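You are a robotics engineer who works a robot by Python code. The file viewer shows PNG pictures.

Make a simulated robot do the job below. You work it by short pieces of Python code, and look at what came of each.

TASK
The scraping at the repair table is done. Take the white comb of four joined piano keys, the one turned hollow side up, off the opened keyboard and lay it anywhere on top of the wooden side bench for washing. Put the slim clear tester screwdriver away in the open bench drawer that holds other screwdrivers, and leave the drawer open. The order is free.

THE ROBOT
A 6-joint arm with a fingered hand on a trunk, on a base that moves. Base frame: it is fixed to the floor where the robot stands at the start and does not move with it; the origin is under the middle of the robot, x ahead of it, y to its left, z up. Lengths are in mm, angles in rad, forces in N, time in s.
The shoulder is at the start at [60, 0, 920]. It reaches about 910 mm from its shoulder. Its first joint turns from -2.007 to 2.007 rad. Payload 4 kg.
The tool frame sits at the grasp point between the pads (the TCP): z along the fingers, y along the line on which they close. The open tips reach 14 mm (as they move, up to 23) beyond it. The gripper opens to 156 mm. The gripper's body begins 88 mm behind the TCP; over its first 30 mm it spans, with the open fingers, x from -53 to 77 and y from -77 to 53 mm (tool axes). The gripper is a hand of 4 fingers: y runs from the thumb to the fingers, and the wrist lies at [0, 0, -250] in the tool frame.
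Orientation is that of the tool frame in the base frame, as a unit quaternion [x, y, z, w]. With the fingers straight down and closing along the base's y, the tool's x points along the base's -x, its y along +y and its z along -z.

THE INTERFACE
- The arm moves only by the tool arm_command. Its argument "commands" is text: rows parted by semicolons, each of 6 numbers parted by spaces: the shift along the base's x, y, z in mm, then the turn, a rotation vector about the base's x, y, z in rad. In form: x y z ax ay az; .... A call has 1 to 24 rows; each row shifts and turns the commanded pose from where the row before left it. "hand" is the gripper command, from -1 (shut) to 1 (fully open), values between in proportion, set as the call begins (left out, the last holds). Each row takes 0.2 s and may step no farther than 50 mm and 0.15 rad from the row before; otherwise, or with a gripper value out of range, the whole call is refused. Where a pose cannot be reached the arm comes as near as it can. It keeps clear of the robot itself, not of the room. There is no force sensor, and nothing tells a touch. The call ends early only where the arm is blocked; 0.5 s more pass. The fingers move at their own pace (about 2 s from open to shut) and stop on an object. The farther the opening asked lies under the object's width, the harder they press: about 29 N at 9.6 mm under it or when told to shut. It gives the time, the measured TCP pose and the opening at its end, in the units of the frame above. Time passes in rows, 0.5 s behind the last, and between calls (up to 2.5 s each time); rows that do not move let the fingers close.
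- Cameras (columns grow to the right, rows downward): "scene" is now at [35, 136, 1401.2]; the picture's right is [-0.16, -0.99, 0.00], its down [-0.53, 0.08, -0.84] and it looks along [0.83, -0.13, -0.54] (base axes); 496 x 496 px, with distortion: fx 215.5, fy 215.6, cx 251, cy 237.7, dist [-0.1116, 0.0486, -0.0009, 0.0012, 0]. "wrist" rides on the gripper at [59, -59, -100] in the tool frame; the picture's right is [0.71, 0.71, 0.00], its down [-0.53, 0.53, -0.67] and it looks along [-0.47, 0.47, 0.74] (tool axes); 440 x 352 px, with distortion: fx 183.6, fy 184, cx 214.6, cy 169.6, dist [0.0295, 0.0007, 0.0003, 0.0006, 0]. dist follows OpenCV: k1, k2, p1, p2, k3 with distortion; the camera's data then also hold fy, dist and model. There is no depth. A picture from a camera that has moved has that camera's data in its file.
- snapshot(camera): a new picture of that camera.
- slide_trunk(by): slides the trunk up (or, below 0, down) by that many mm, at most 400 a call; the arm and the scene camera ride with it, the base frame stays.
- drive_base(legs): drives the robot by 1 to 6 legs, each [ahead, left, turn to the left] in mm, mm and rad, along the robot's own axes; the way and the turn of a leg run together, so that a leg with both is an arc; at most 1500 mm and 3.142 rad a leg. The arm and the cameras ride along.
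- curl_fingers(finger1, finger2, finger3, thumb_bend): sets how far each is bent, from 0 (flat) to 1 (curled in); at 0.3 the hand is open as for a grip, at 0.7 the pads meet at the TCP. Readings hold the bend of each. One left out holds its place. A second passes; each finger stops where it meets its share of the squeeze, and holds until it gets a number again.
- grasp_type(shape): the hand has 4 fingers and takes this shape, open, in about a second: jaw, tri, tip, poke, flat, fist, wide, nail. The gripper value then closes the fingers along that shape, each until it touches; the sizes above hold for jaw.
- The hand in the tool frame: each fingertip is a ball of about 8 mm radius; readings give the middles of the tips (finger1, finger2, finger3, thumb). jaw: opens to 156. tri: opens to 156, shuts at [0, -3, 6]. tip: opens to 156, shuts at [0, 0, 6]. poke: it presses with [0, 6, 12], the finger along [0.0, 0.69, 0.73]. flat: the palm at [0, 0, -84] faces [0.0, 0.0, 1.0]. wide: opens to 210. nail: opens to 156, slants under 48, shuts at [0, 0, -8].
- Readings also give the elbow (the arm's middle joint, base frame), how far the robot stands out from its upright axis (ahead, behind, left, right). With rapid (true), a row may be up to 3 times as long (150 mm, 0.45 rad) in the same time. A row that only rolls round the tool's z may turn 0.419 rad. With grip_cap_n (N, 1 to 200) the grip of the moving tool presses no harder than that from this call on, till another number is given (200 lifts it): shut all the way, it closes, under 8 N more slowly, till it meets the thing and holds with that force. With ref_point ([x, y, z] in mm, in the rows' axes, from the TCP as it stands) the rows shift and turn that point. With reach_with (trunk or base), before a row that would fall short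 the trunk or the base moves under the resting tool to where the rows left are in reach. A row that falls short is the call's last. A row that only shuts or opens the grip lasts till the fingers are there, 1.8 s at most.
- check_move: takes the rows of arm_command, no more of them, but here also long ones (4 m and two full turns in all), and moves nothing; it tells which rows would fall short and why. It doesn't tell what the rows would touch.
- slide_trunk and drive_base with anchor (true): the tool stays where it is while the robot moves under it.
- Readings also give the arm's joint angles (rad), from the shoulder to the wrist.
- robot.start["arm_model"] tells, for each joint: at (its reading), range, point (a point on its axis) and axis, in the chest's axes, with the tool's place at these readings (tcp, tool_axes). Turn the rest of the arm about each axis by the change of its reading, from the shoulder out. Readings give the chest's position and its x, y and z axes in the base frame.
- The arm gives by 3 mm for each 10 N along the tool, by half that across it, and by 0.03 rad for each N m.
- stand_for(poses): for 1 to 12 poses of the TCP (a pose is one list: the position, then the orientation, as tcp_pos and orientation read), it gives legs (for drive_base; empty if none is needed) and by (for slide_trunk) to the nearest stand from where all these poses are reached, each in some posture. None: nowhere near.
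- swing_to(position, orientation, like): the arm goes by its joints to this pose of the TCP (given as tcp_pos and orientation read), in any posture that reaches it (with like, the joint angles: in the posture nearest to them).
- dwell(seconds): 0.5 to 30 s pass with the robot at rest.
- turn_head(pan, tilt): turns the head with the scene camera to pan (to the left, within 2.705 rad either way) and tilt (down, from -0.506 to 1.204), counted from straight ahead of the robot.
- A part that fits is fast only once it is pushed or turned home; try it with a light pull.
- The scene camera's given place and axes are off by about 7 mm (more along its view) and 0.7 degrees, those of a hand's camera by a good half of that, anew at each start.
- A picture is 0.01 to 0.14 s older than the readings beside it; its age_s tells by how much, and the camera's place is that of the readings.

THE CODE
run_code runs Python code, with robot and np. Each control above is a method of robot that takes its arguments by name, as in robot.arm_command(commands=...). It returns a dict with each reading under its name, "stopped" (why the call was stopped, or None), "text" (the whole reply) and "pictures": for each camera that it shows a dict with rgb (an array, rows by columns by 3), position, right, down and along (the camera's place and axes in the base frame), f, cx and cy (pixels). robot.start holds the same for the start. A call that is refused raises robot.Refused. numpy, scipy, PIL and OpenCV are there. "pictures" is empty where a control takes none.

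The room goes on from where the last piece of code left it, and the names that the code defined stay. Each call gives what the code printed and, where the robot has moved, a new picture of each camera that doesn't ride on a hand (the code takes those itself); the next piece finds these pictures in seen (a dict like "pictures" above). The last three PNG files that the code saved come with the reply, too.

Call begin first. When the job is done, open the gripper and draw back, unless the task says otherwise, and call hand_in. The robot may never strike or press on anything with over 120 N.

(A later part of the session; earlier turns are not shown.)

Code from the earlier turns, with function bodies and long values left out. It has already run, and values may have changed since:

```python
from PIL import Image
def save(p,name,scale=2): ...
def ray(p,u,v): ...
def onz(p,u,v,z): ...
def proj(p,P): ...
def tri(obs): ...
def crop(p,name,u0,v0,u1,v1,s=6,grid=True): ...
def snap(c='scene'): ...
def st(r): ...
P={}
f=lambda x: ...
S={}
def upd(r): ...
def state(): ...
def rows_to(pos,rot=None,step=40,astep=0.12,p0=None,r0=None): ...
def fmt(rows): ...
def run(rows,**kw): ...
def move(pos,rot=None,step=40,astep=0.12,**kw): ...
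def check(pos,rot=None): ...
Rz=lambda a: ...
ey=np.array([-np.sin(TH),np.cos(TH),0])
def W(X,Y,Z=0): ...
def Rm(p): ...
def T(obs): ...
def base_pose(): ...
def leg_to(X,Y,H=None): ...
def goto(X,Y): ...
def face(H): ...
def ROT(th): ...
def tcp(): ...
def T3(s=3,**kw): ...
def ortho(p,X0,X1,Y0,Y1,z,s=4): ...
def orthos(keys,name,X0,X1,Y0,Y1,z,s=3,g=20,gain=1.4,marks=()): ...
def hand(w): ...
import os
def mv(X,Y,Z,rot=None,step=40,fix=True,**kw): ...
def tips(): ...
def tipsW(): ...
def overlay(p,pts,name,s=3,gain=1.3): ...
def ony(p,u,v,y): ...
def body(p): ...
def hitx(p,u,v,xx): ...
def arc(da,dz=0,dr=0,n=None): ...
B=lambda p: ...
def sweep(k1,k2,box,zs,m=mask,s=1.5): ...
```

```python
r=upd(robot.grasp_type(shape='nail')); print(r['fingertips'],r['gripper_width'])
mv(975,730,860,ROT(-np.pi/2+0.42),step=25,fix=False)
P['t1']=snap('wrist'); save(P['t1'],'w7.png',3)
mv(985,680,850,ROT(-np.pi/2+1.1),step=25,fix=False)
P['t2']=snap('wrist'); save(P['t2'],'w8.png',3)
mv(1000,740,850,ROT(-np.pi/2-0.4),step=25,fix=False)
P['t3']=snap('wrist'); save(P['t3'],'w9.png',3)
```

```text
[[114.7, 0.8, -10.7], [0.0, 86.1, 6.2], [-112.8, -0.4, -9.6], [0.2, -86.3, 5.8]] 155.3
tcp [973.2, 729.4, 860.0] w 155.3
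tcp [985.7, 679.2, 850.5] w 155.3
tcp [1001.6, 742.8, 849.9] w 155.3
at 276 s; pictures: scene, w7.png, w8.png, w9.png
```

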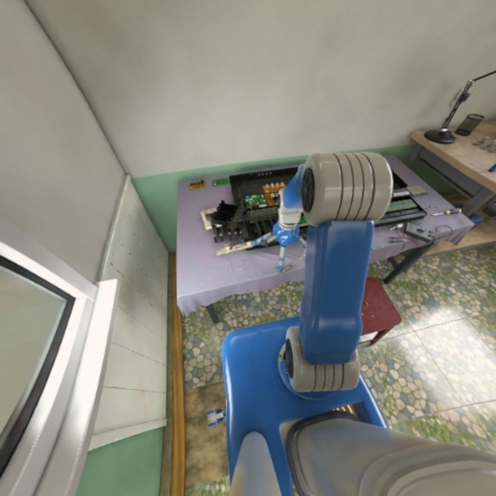

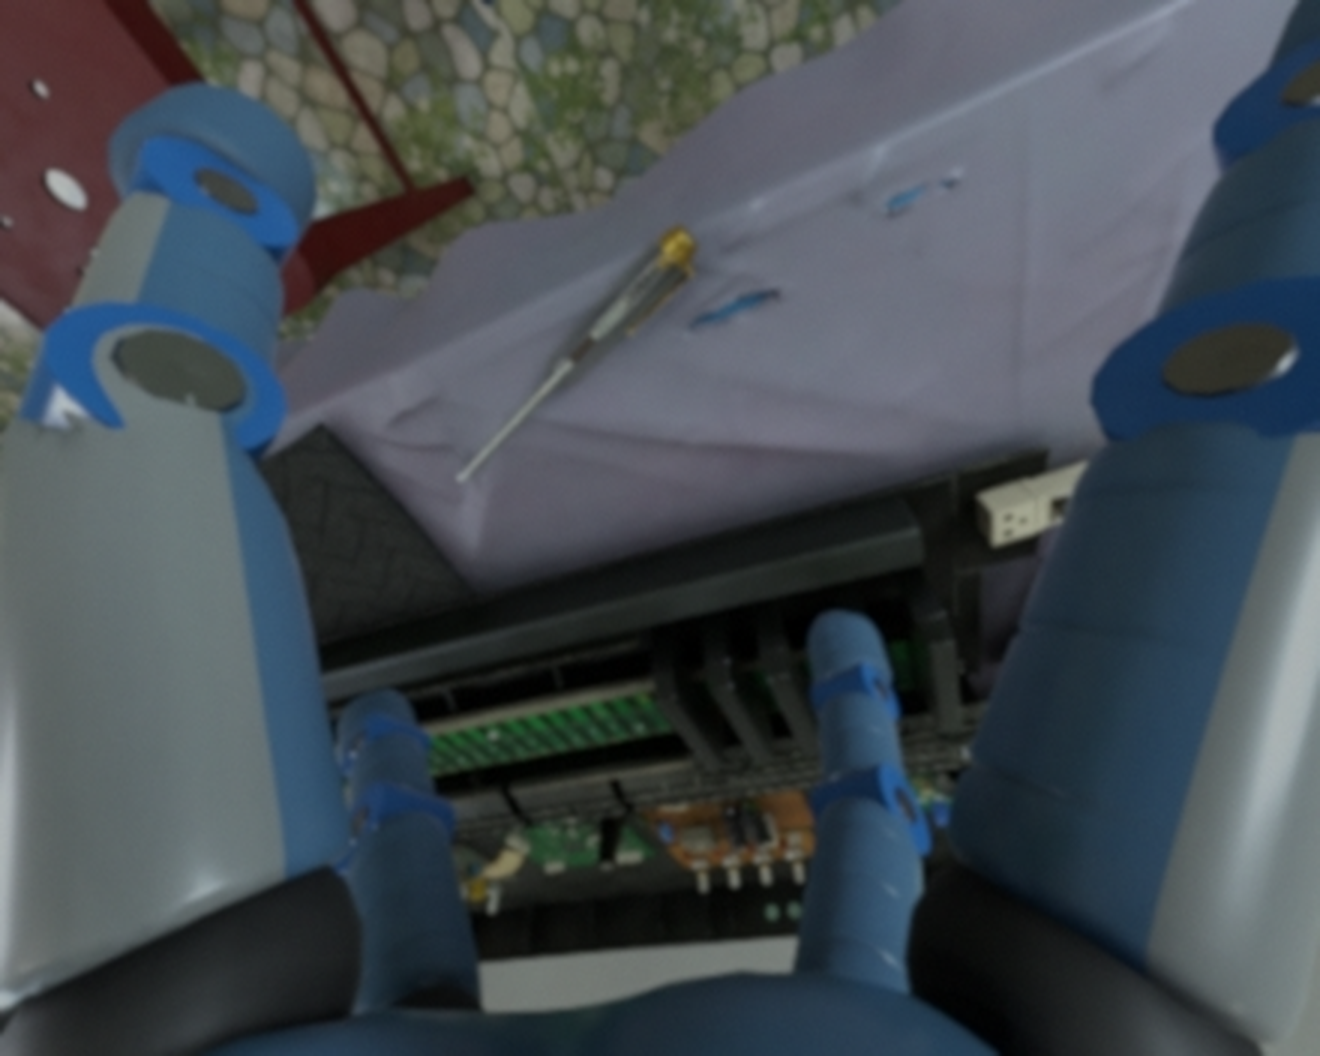

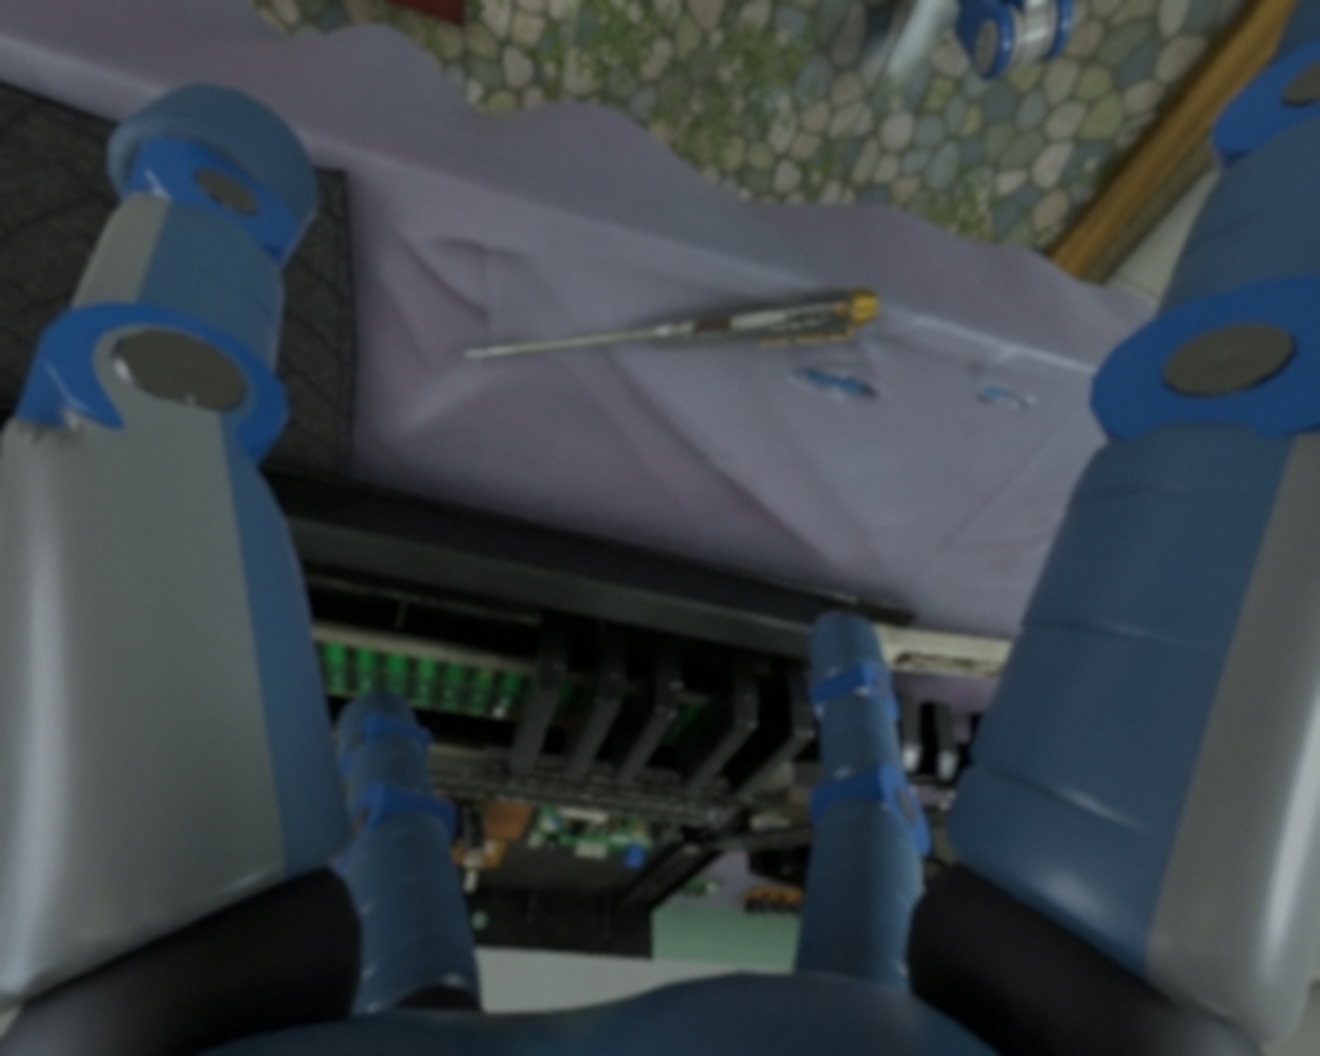

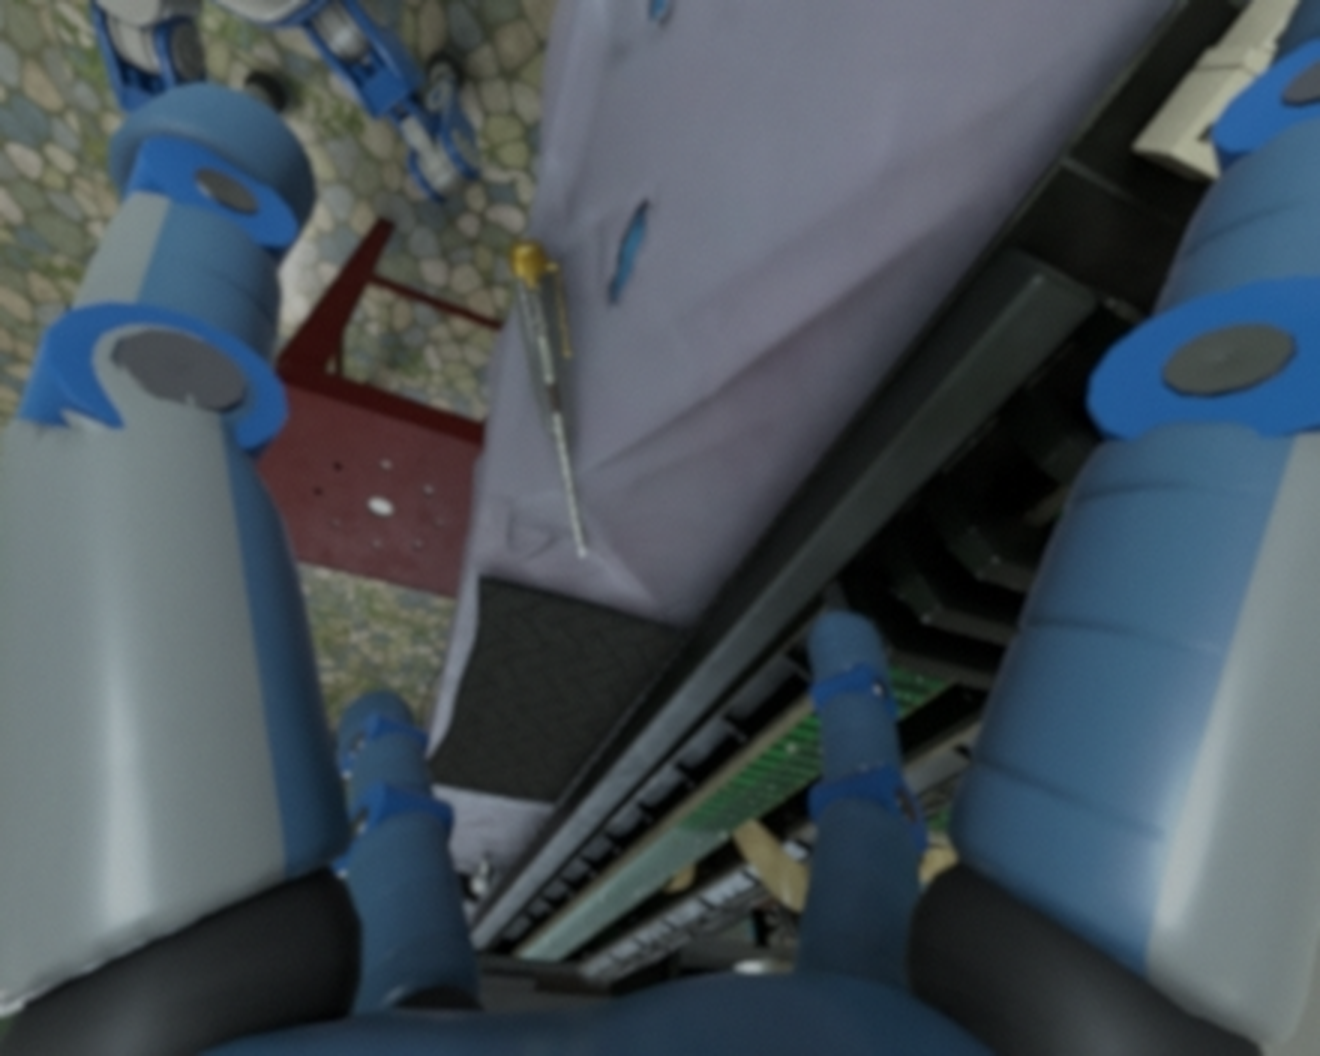

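```python
print('tip',T3(t1=(460,481),t2=(467,354),t3=(583,555)))
print('cap',T3(t1=(677,244),t2=(864,305),t3=(527,259)))
print('resistor',T3(t1=(581,349),t2=(712,324),t3=(552,388)))
print('clip end',T3(t1=(627,337),t2=(762,346),t3=(568,356)))
print('tear a',T3(t1=(778,293),t2=(878,396),t3=(646,201)))
print('tear b',T3(t1=(692,327),t2=(795,374),t3=(613,303)))
print('mat corner',T3(t1=(322,424),t2=(345,171),t3=(481,576)))
print('kb corner',T3(t1=(921,530),t3=(1052,270)))
orthos(['t1','t2','t3'],'o.png',930,1110,610,790,764,s=3.5,g=10*2,gain=1.6)
```

```text
tip ([1015.9, 620.9, 761.4], [0.3, 0.7, 0.6])
cap ([955.3, 748.4, 762.8], [0.4, 0.9, 1.2])
resistor ([977.4, 702.5, 759.8], [1.4, 0.2, 1.4])
clip end ([978.0, 721.2, 764.6], [0.7, 0.5, 0.5])
tear a ([985.9, 777.0, 757.4], [0.2, 0.4, 0.5])
tear b ([987.8, 742.8, 755.0], [0.9, 0.3, 0.6])
mat corner ([971.3, 578.6, 754.7], [0.3, 1.2, 1.3])
kb corner ([1095.2, 809.8, 789.2], [0.5, 0.5])
at 276 s; pictures: o.png
```

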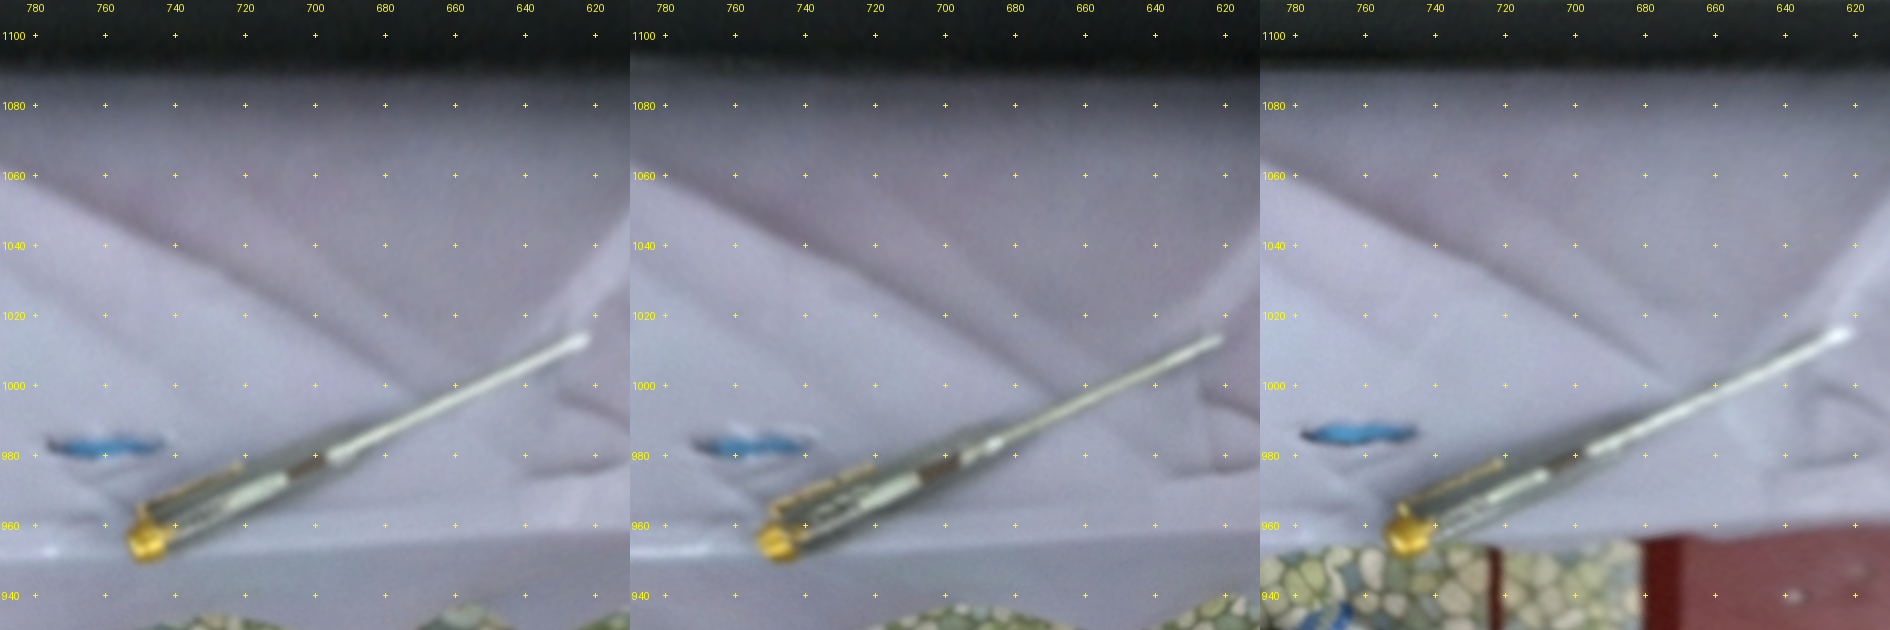

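```python
TA=-np.pi/2+0.442
G=np.array([955.5,748.4])+44*np.array([0.428,-0.904]); print(G)
mv(G[0],G[1],830,ROT(TA),step=20,hand=hand(24)); state(); state()
mv(G[0],G[1],790,ROT(TA),step=15); print(S['fingertips'],tips())
P['t4']=snap('wrist'); tw=tipsW()
overlay(P['t4'],tw+[np.r_[t[:2],761] for t in (tw[1],tw[3])],'w9.png')
orthos(['t1','t4'],'o.png',930,1030,660,770,761.5,s=6,g=10,gain=1.5,marks=[(t[0],t[1],8) for t in tips()])
```

```text
[974.332 708.624]
tcp [973.3, 708.6, 830.3] w 27.8
tcp [973.7, 708.2, 790.7] w 23.8
[[111.0, -0.5, -8.5], [0.0, 19.8, -8.1], [-108.7, 0.4, -7.4], [0.2, -19.9, -7.5]] [[925.7, 808.3, 799.0], [991.6, 716.7, 798.8], [1020.6, 610.1, 798.3], [955.6, 699.9, 798.2]]
at 282 s; pictures: scene, w9.png, o.png
```

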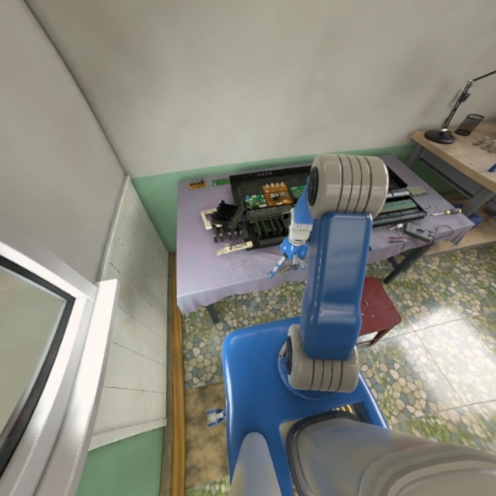

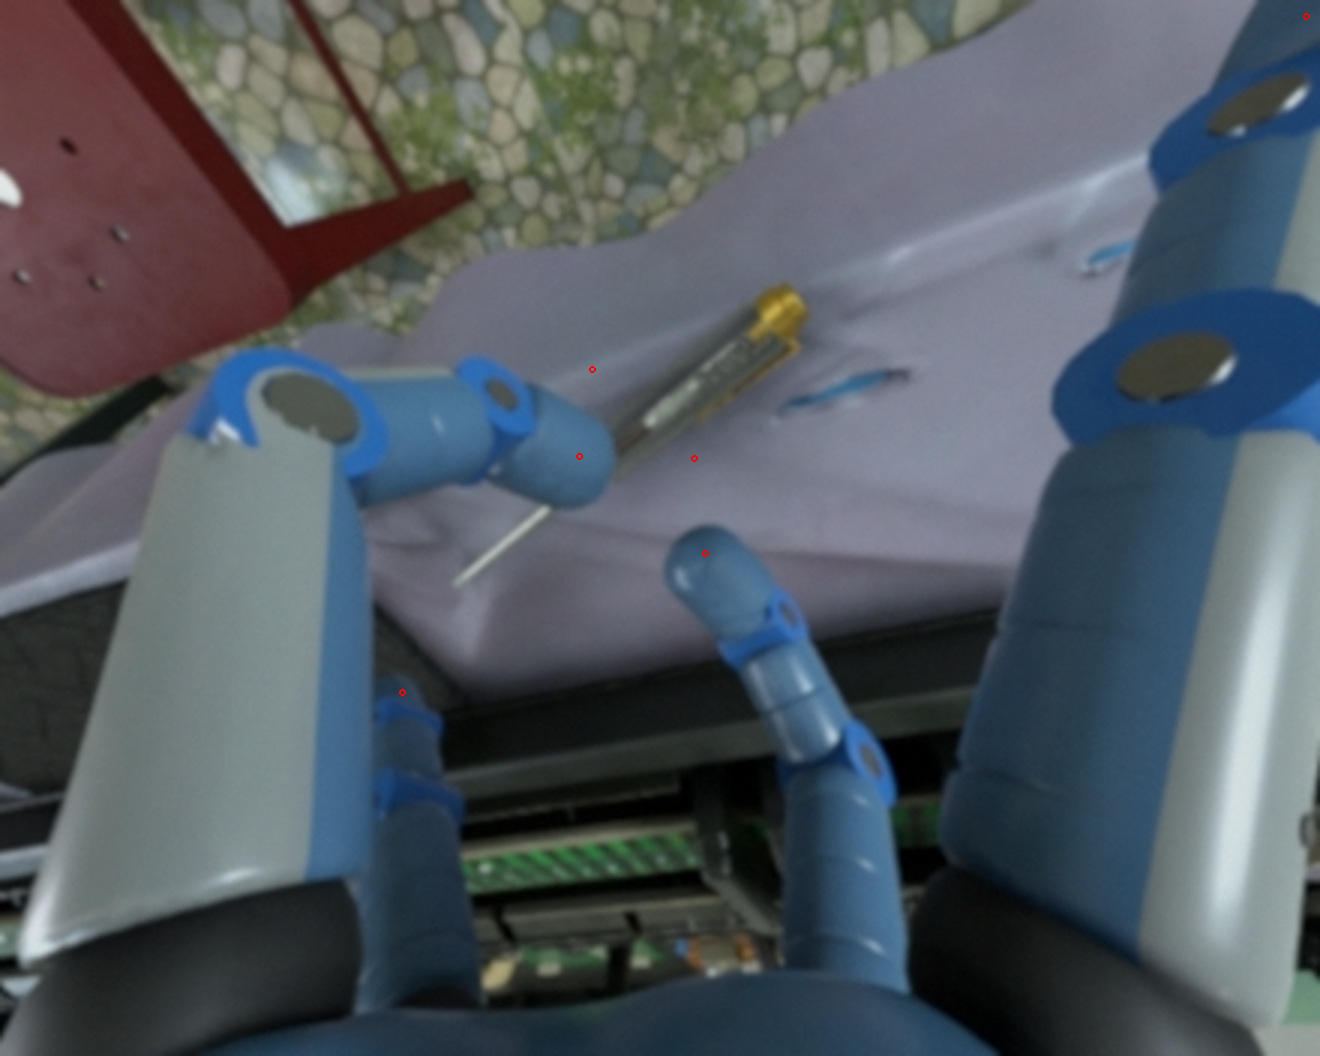

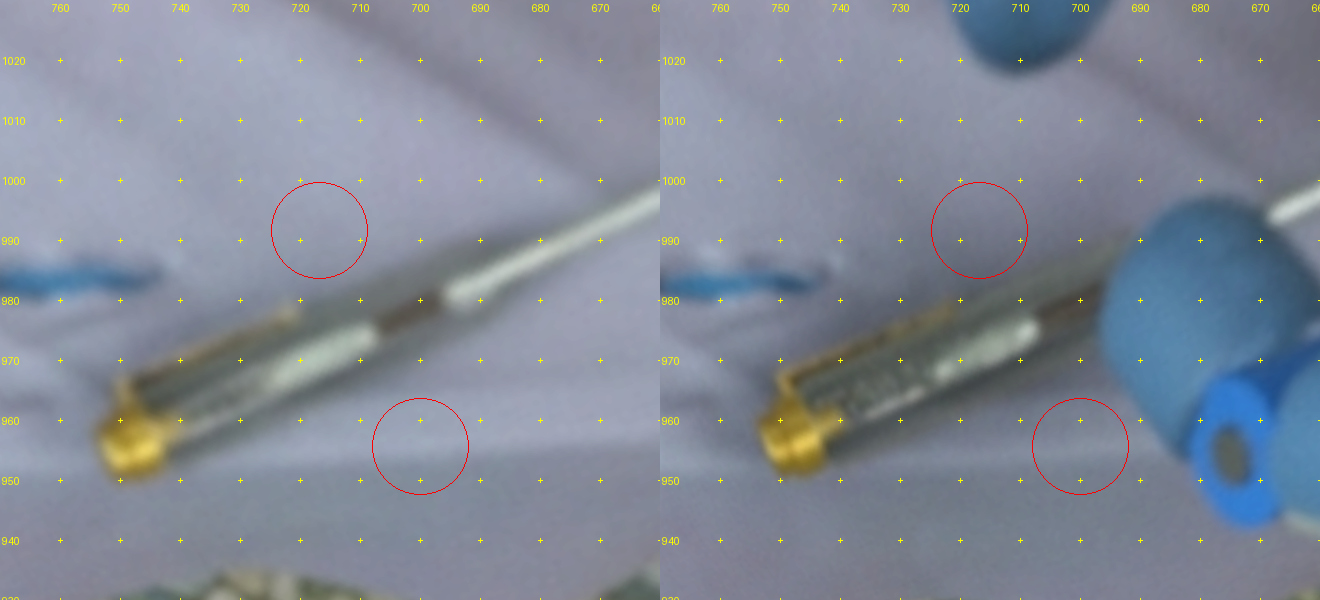

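```python
mv(G[0],G[1],815,ROT(TA),step=15,fix=False)
r=run([np.zeros(6)]*5,hand=-1,grip_cap_n=5); print(r['gripper_width'],r['fingertips'],r['bend']); state(); print(S['gripper_width'],S['fingertips'],S['bend'])
state(); state(); print(S['gripper_width'],S['fingertips'],S['bend'])
P['t5']=snap('wrist'); save(P['t5'],'w9.png',3)
r=run([np.zeros(6)]*5,hand=hand(24)); state(); print(S['gripper_width'],S['fingertips'],S['bend'])
```

```text
tcp [976.0, 707.8, 815.0] w 23.8
0.1 [[103.7, 0.1, -2.3], [-0.3, 5.5, -8.0], [-99.5, -0.1, -0.1], [0.0, -5.6, -8.0]] [0.14, 0.75, 0.18, 0.87]
0.1 [[97.9, -0.2, 1.1], [-0.3, 5.5, -8.0], [-95.9, -0.1, 0.3], [0.0, -5.6, -8.0]] [0.2, 0.75, 0.21, 0.87]
0.1 [[93.8, -0.1, 3.8], [-0.3, 5.5, -8.0], [-93.4, -0.1, 4.2], [0.0, -5.6, -8.0]] [0.23, 0.75, 0.23, 0.87]
23.1 [[113.0, 0.2, -9.6], [0.1, 19.6, -7.4], [-114.9, -0.4, -10.9], [0.0, -18.8, -7.0]] [0.05, 0.7, 0.03, 0.58]
at 290 s; pictures: scene, w9.png
```

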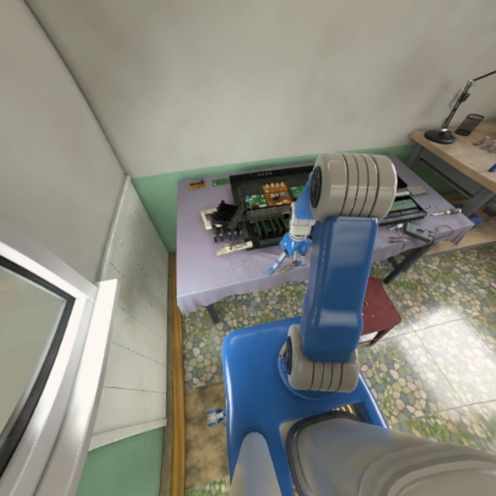

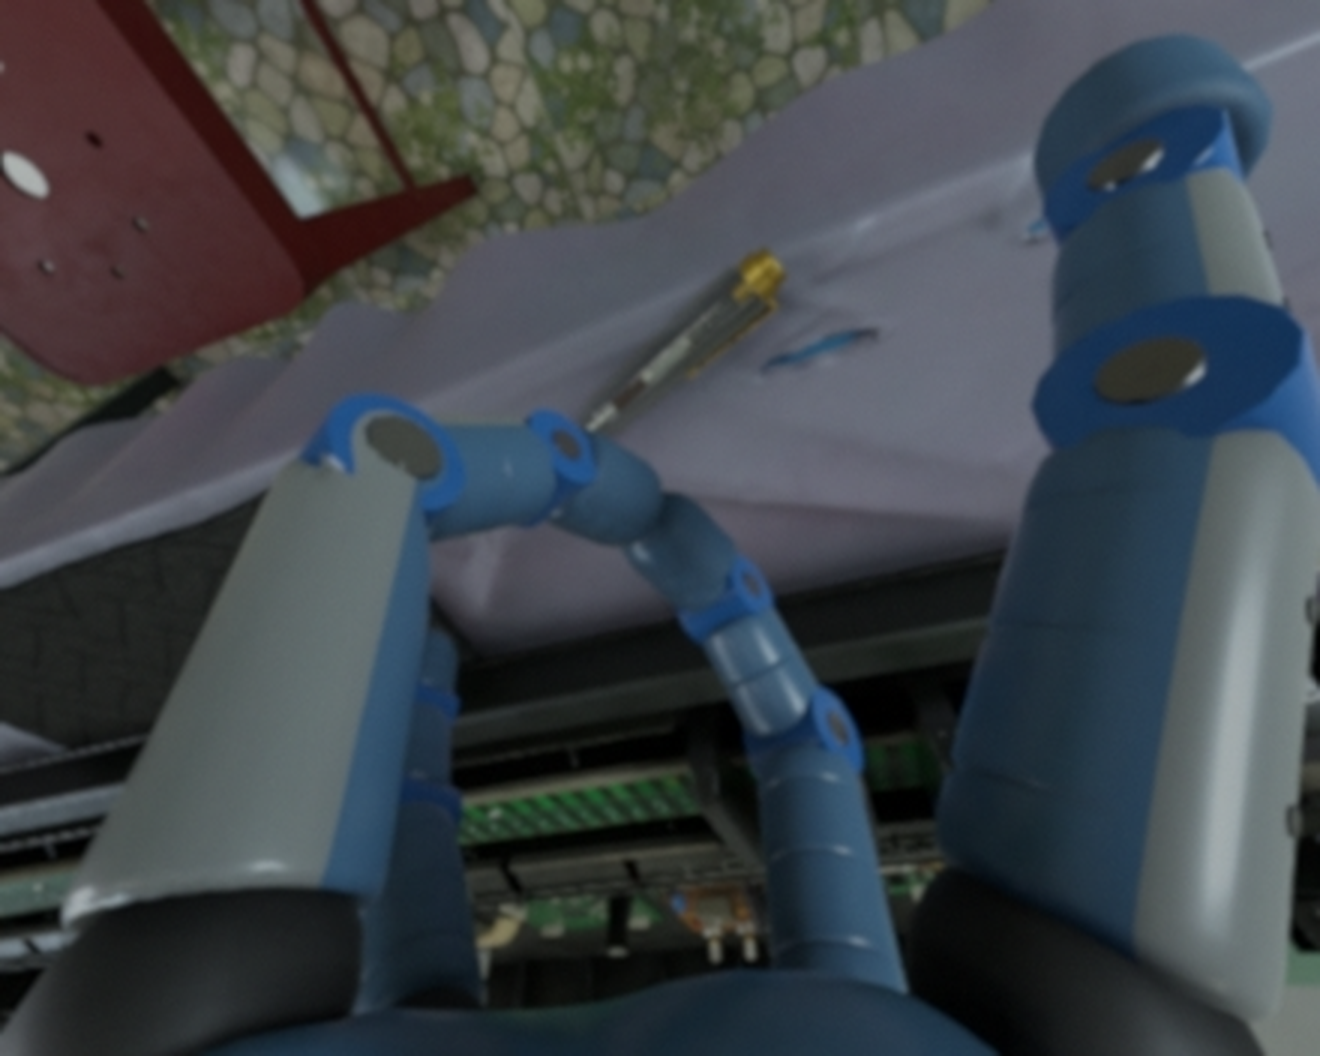

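```python
def hs(tag): print(tag,S['gripper_width'],S['fingertips'],S['bend'])
run([np.zeros(6)]*3,hand=-1,grip_cap_n=5); hs('shut5')
upd(robot.curl_fingers(finger1=0,finger3=0)); hs('curl')
upd(robot.dwell(seconds=3)); hs('later')
run([np.zeros(6)]*3); upd(robot.dwell(seconds=2)); hs('after rows')
run([np.zeros(6)]*3,hand=hand(24),grip_cap_n=200); state(); hs('open')
run([np.zeros(6)]*3,hand=-1,grip_cap_n=200); upd(robot.dwell(seconds=3)); hs('shut200')
run([np.zeros(6)]*3,hand=hand(24),grip_cap_n=200); state(); hs('open')
```

```text
shut5 0.1 [[103.4, -0.3, -2.8], [0.3, 6.9, -7.3], [-101.8, -0.2, -1.0], [0.6, -4.5, -7.5]] [0.13, 0.75, 0.15, 0.85]
curl 85.2 [[100.0, -0.6, -0.2], [0.3, 6.9, -7.3], [-107.1, -0.3, -5.8], [0.6, -4.5, -7.5]] [0.17, 0.75, 0.12, 0.85]
later 95.4 [[110.6, -0.1, -8.0], [0.3, 6.9, -7.3], [-112.9, 0.5, -10.9], [0.6, -4.5, -7.5]] [0.09, 0.75, 0.06, 0.85]
after rows 100.6 [[115.1, -0.6, -12.2], [0.3, 6.9, -7.3], [-112.9, 0.5, -10.9], [0.6, -4.5, -7.5]] [0.01, 0.75, 0.06, 0.85]
open 23.3 [[114.7, 0.6, -10.5], [-0.4, 19.5, -6.9], [-114.4, 0.7, -11.1], [-0.1, -19.8, -8.2]] [0.03, 0.7, 0.03, 0.58]
shut200 0.2 [[89.8, 1.0, 4.0], [-0.1, 5.2, -9.2], [-89.9, -0.3, 5.7], [0.4, -3.9, -9.3]] [0.27, 0.76, 0.27, 0.86]
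open 24.0 [[114.1, -0.2, -10.5], [0.5, 20.6, -7.9], [-115.3, 0.1, -12.2], [0.0, -19.8, -8.7]] [0.02, 0.7, 0.02, 0.58]
at 307 s; pictures: scene
```

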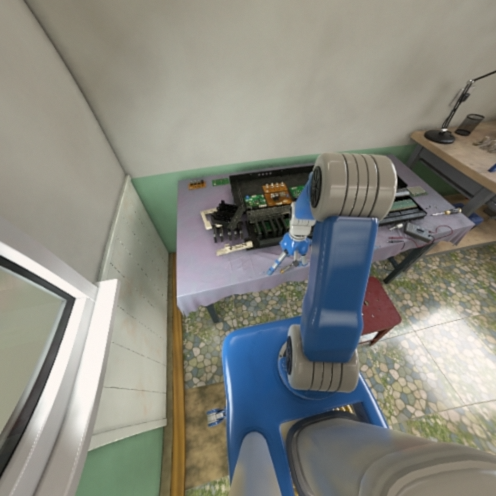

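```python
G=np.array([955.5,748.4])+48*np.array([0.428,-0.904])+np.array([0.5,0.2]); print(G)
mv(G[0],G[1],780,ROT(TA),step=12,hand=hand(22),grip_cap_n=5); hs('')
P['t6']=snap('wrist')
mv(G[0],G[1],760,ROT(TA),step=6); hs(''); print(tips())
P['t7']=snap('wrist'); overlay(P['t7'],tipsW(),'w9.png')
orthos(['t6','t7'],'o.png',930,1030,660,770,761.5,s=6,g=10,gain=1.5,marks=[(t[0],t[1],8) for t in tips()])
```

```text
[976.544 705.208]
tcp [975.5, 705.2, 779.4] w 22.2
 22.2 [[114.1, -0.2, -10.5], [0.1, 19.5, -8.2], [-115.3, 0.1, -12.2], [0.5, -18.8, -7.3]] [0.02, 0.7, 0.02, 0.58]
tcp [976.9, 705.9, 759.8] w 22.2
 22.2 [[114.1, -0.2, -10.5], [0.1, 19.5, -8.2], [-115.3, 0.1, -12.2], [0.5, -18.8, -7.3]] [0.02, 0.7, 0.02, 0.58]
[[927.7, 808.9, 770.5], [994.4, 714.4, 768.0], [1026.5, 601.8, 771.8], [959.7, 698.3, 767.1]]
at 313 s; pictures: scene, w9.png, o.png
```

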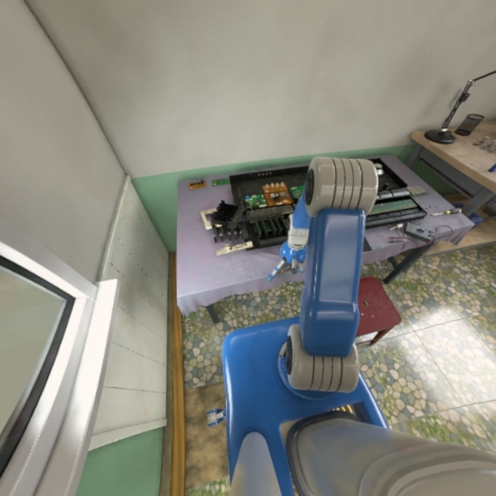

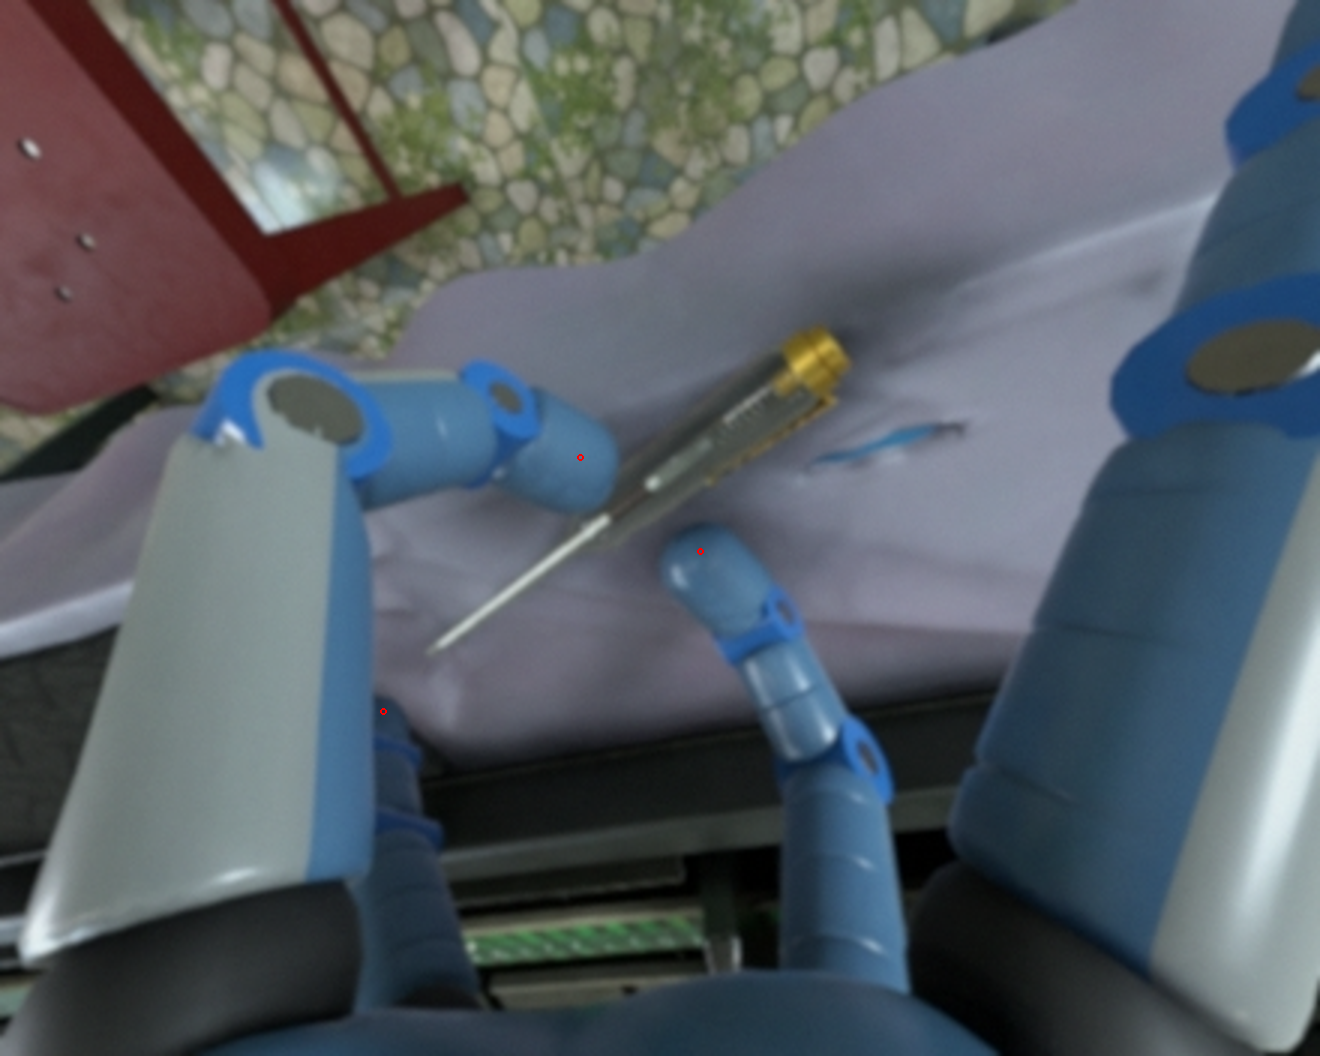

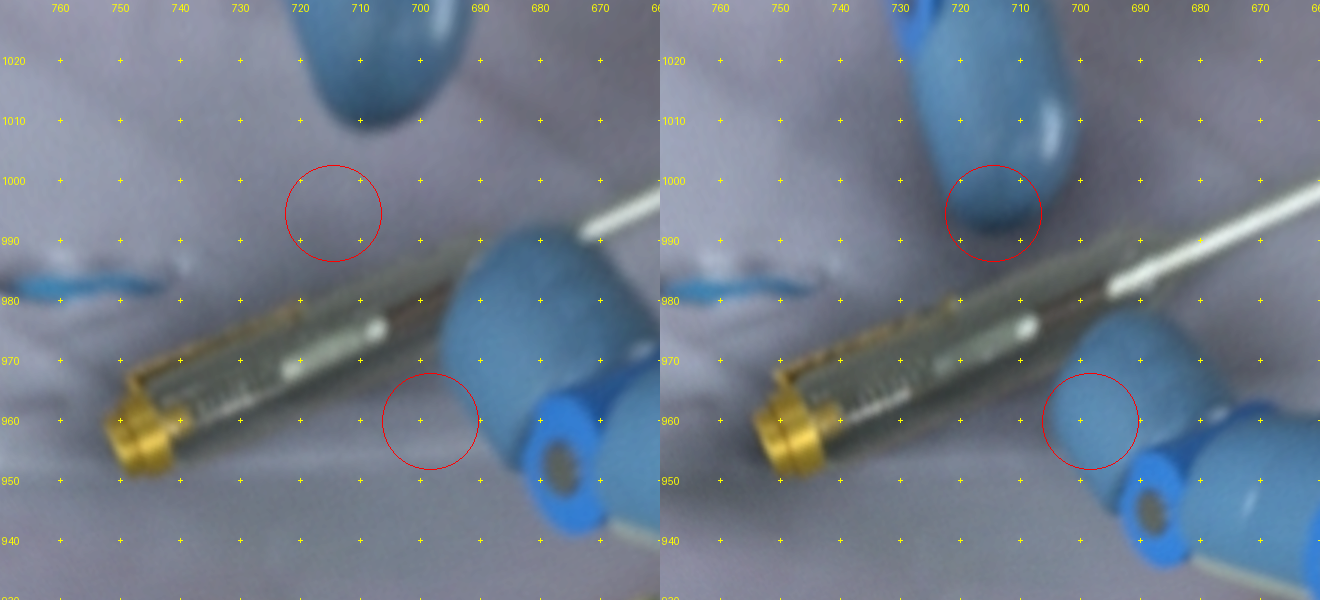

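```python
z0=S['tcp_pos'][2]
for i in range(1,6):
    run([np.array([0,0,-1.5,0,0,0])]); state()
    print(round(z0-1.5*i,1),tcp(),S['gripper_width'],S['fingertips'][1],S['fingertips'][3],S['orientation'])
    if S['tcp_pos'][2]-(z0-1.5*i)>1.2: break
P['t8']=snap('wrist'); overlay(P['t8'],tipsW(),'w9.png')
```

```text
758.3 [976.7, 707.0, 758.2] 22.2 [0.1, 19.5, -8.2] [0.5, -18.8, -7.3] [0.708, 0.707, 0.0, -0.001]
756.8 [977.7, 706.9, 756.6] 22.2 [0.1, 19.5, -8.2] [0.5, -18.8, -7.3] [0.708, 0.707, 0.0, -0.001]
755.3 [977.6, 705.8, 755.9] 22.2 [0.1, 19.5, -8.2] [0.5, -18.8, -7.3] [0.708, 0.707, 0.0, -0.001]
753.8 [976.7, 706.0, 753.7] 22.1 [0.1, 19.5, -8.2] [0.5, -18.8, -7.3] [0.711, 0.703, 0.001, 0.0]
752.3 [977.3, 705.9, 753.1] 22.8 [0.0, 17.9, -8.9] [0.5, -18.8, -7.3] [0.711, 0.704, 0.001, 0.002]
at 318 s; pictures: scene, w9.png
```

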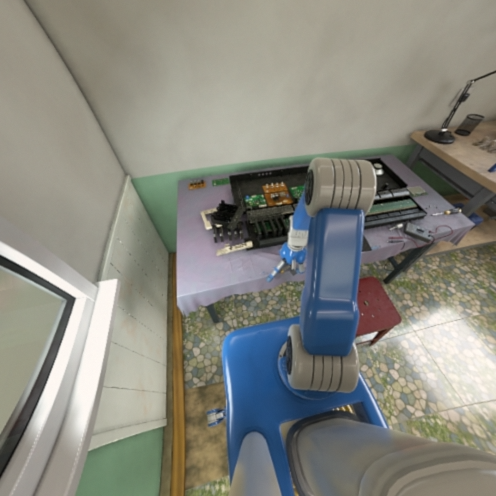

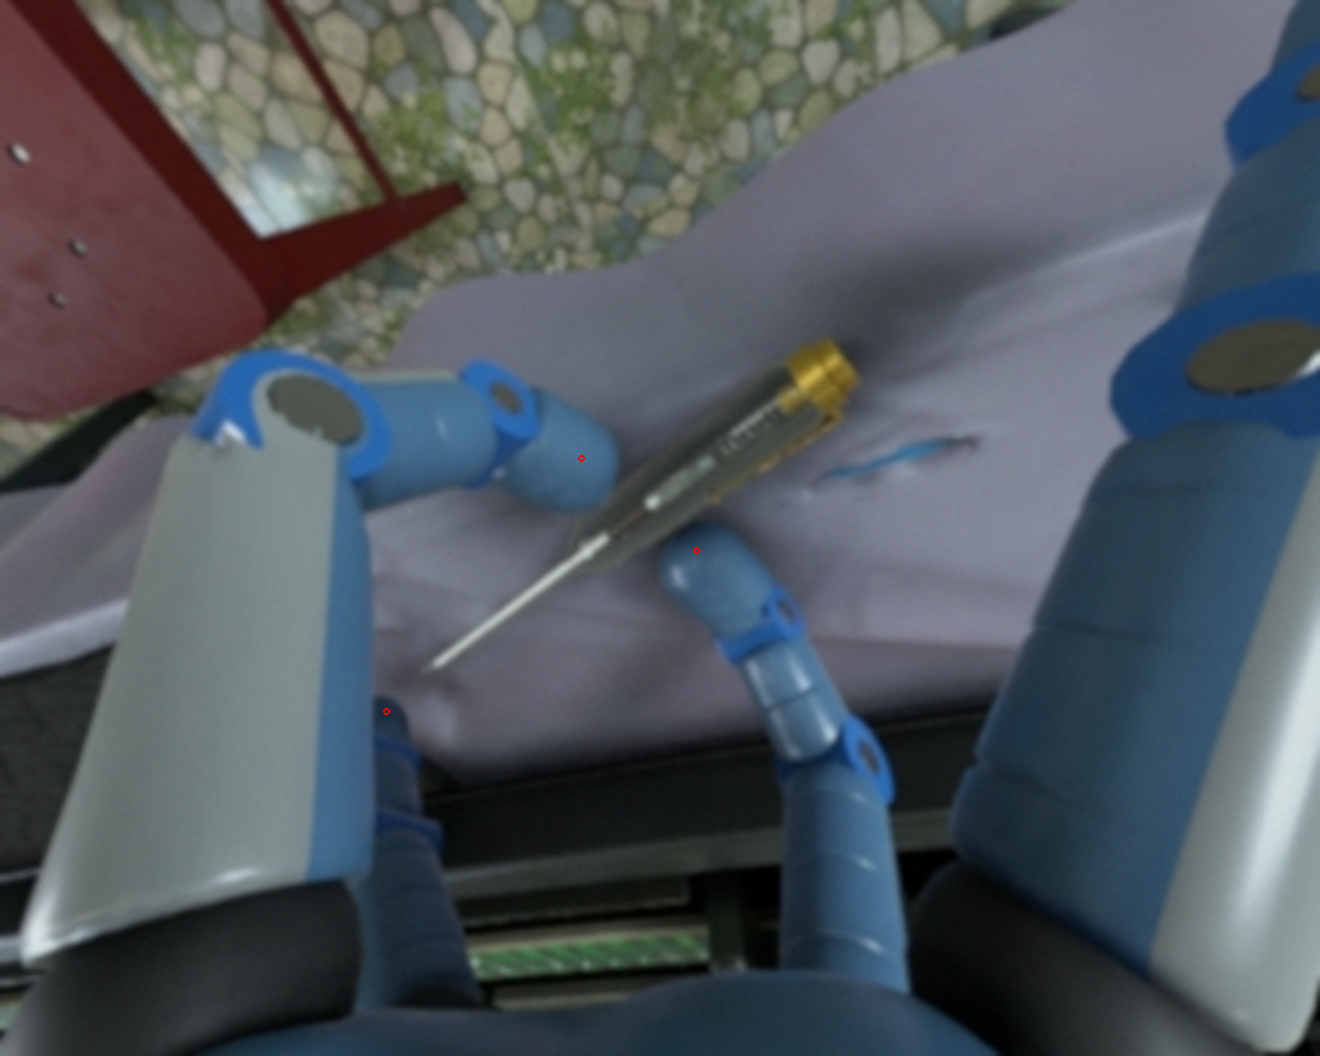

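```python
run([np.array([0,0,-0.7,0,0,0])]); 
run([np.zeros(6)]*2,hand=-1,grip_cap_n=5); hs('shut'); print(tcp())
P['t9']=snap('wrist'); save(P['t9'],'w7.png',2)
upd(robot.curl_fingers(finger1=0,finger3=0)); hs('curl')
run([np.array([0,0,8,0,0,0])]*2); state(); hs('lift'); print(tcp())
P['t10']=snap('wrist'); overlay(P['t10'],tipsW(),'w9.png')
```

```text
shut 13.7 [[108.5, 0.1, -6.1], [0.1, 13.5, -10.1], [-108.9, 0.4, -6.6], [0.3, -13.3, -8.3]] [0.1, 0.73, 0.1, 0.61]
[976.9, 706.1, 752.7]
curl 89.9 [[104.1, 0.3, -2.8], [0.1, 13.5, -10.1], [-108.9, 0.4, -6.6], [0.3, -13.3, -8.3]] [0.13, 0.73, 0.1, 0.61]
lift 91.5 [[106.5, 0.2, -4.4], [-0.3, 13.1, -9.4], [-113.4, 0.2, -11.6], [0.3, -13.3, -8.3]] [0.13, 0.73, 0.06, 0.61]
[977.8, 706.6, 768.6]
at 323 s; pictures: scene, w7.png, w9.png
```

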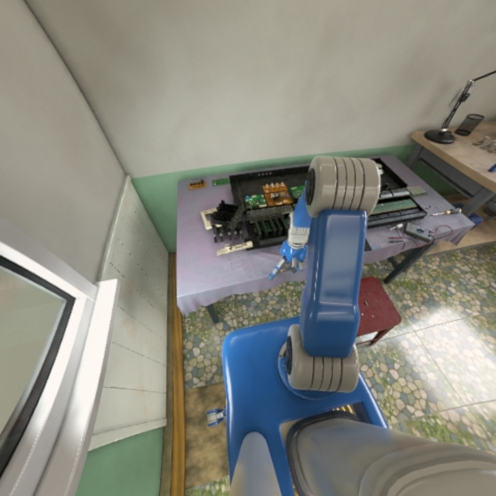

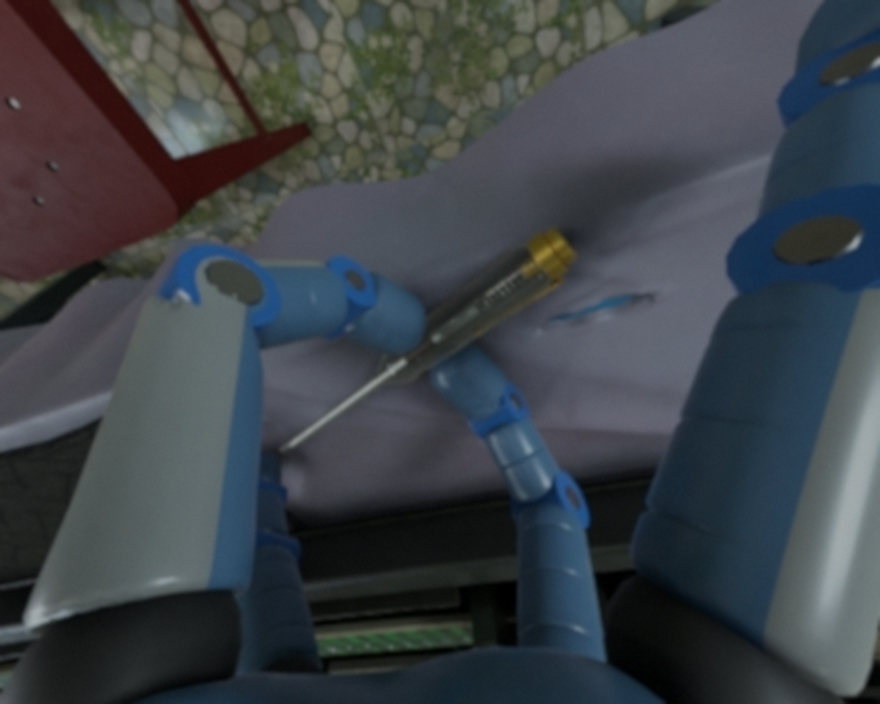

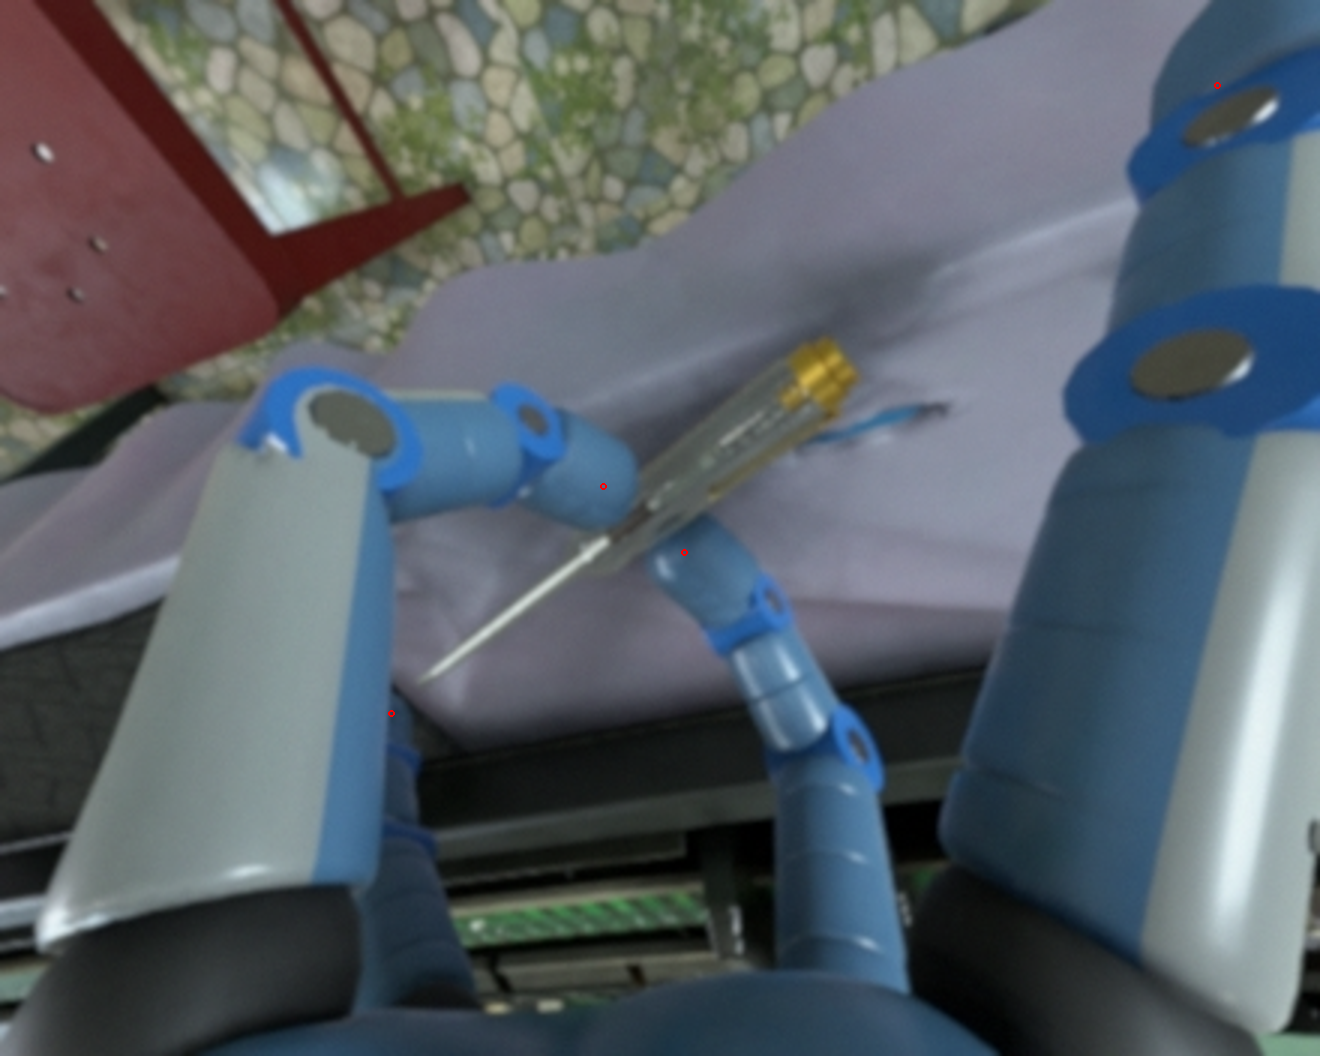

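```python
mv(1005,715,770,step=10,fix=False)
P['t11']=snap('wrist'); hs('a')
for k in range(3):
    run(([np.r_[ey*15,0,0,0]]*2+[np.r_[-ey*15,0,0,0]]*2+[np.array([0,0,10,0,0,0]),np.array([0,0,-10,0,0,0])])*4); hs('m')
upd(robot.dwell(seconds=15)); hs('b')
P['t12']=snap('wrist')
ims=[]
for k in('t10','t11','t12'):
    crop(P[k],'t.png',130,100,300,240,4); ims.append(np.array(Image.open('t.png')))
Image.fromarray(np.hstack(ims)).save('o.png'); os.remove('t.png')
```

```text
tcp [1003.5, 714.6, 770.2] w 91.5
a 91.5 [[106.5, 0.2, -4.4], [-0.3, 13.1, -9.4], [-113.4, 0.2, -11.6], [0.3, -13.3, -8.3]] [0.13, 0.73, 0.06, 0.61]
m 91.5 [[106.5, 0.2, -4.4], [-0.3, 13.1, -9.4], [-113.4, 0.2, -11.6], [0.3, -13.3, -8.3]] [0.13, 0.73, 0.06, 0.61]
m 91.5 [[106.5, 0.2, -4.4], [-0.3, 13.1, -9.4], [-113.4, 0.2, -11.6], [0.3, -13.3, -8.3]] [0.13, 0.73, 0.06, 0.61]
m 91.5 [[106.5, 0.2, -4.4], [-0.3, 13.1, -9.4], [-113.4, 0.2, -11.6], [0.3, -13.3, -8.3]] [0.13, 0.73, 0.06, 0.61]
b 91.5 [[106.5, 0.2, -4.4], [-0.3, 13.1, -9.4], [-113.4, 0.2, -11.6], [0.3, -13.3, -8.3]] [0.13, 0.73, 0.06, 0.61]
at 356 s; pictures: scene
```

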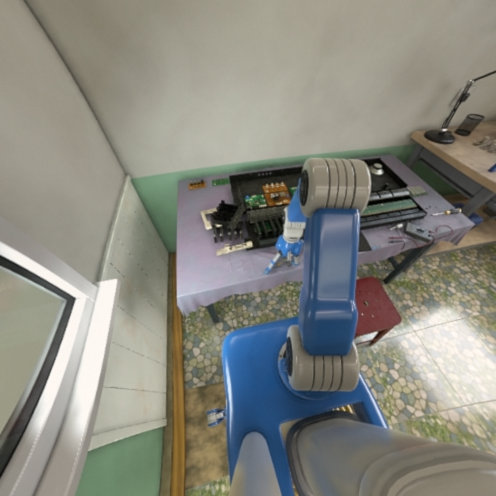

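```python
Image.fromarray(np.hstack(ims)).save('cmp1.png')
```

```text
at 356 s; pictures: none, as the robot has not moved
```

```python
im=Image.fromarray(np.hstack(ims)); print(im.size); im.resize((1700,int(im.height*1700/im.width)),Image.LANCZOS).save('cmp2.png')
```

```text
(2040, 560)
at 356 s; pictures: cmp2.png
```

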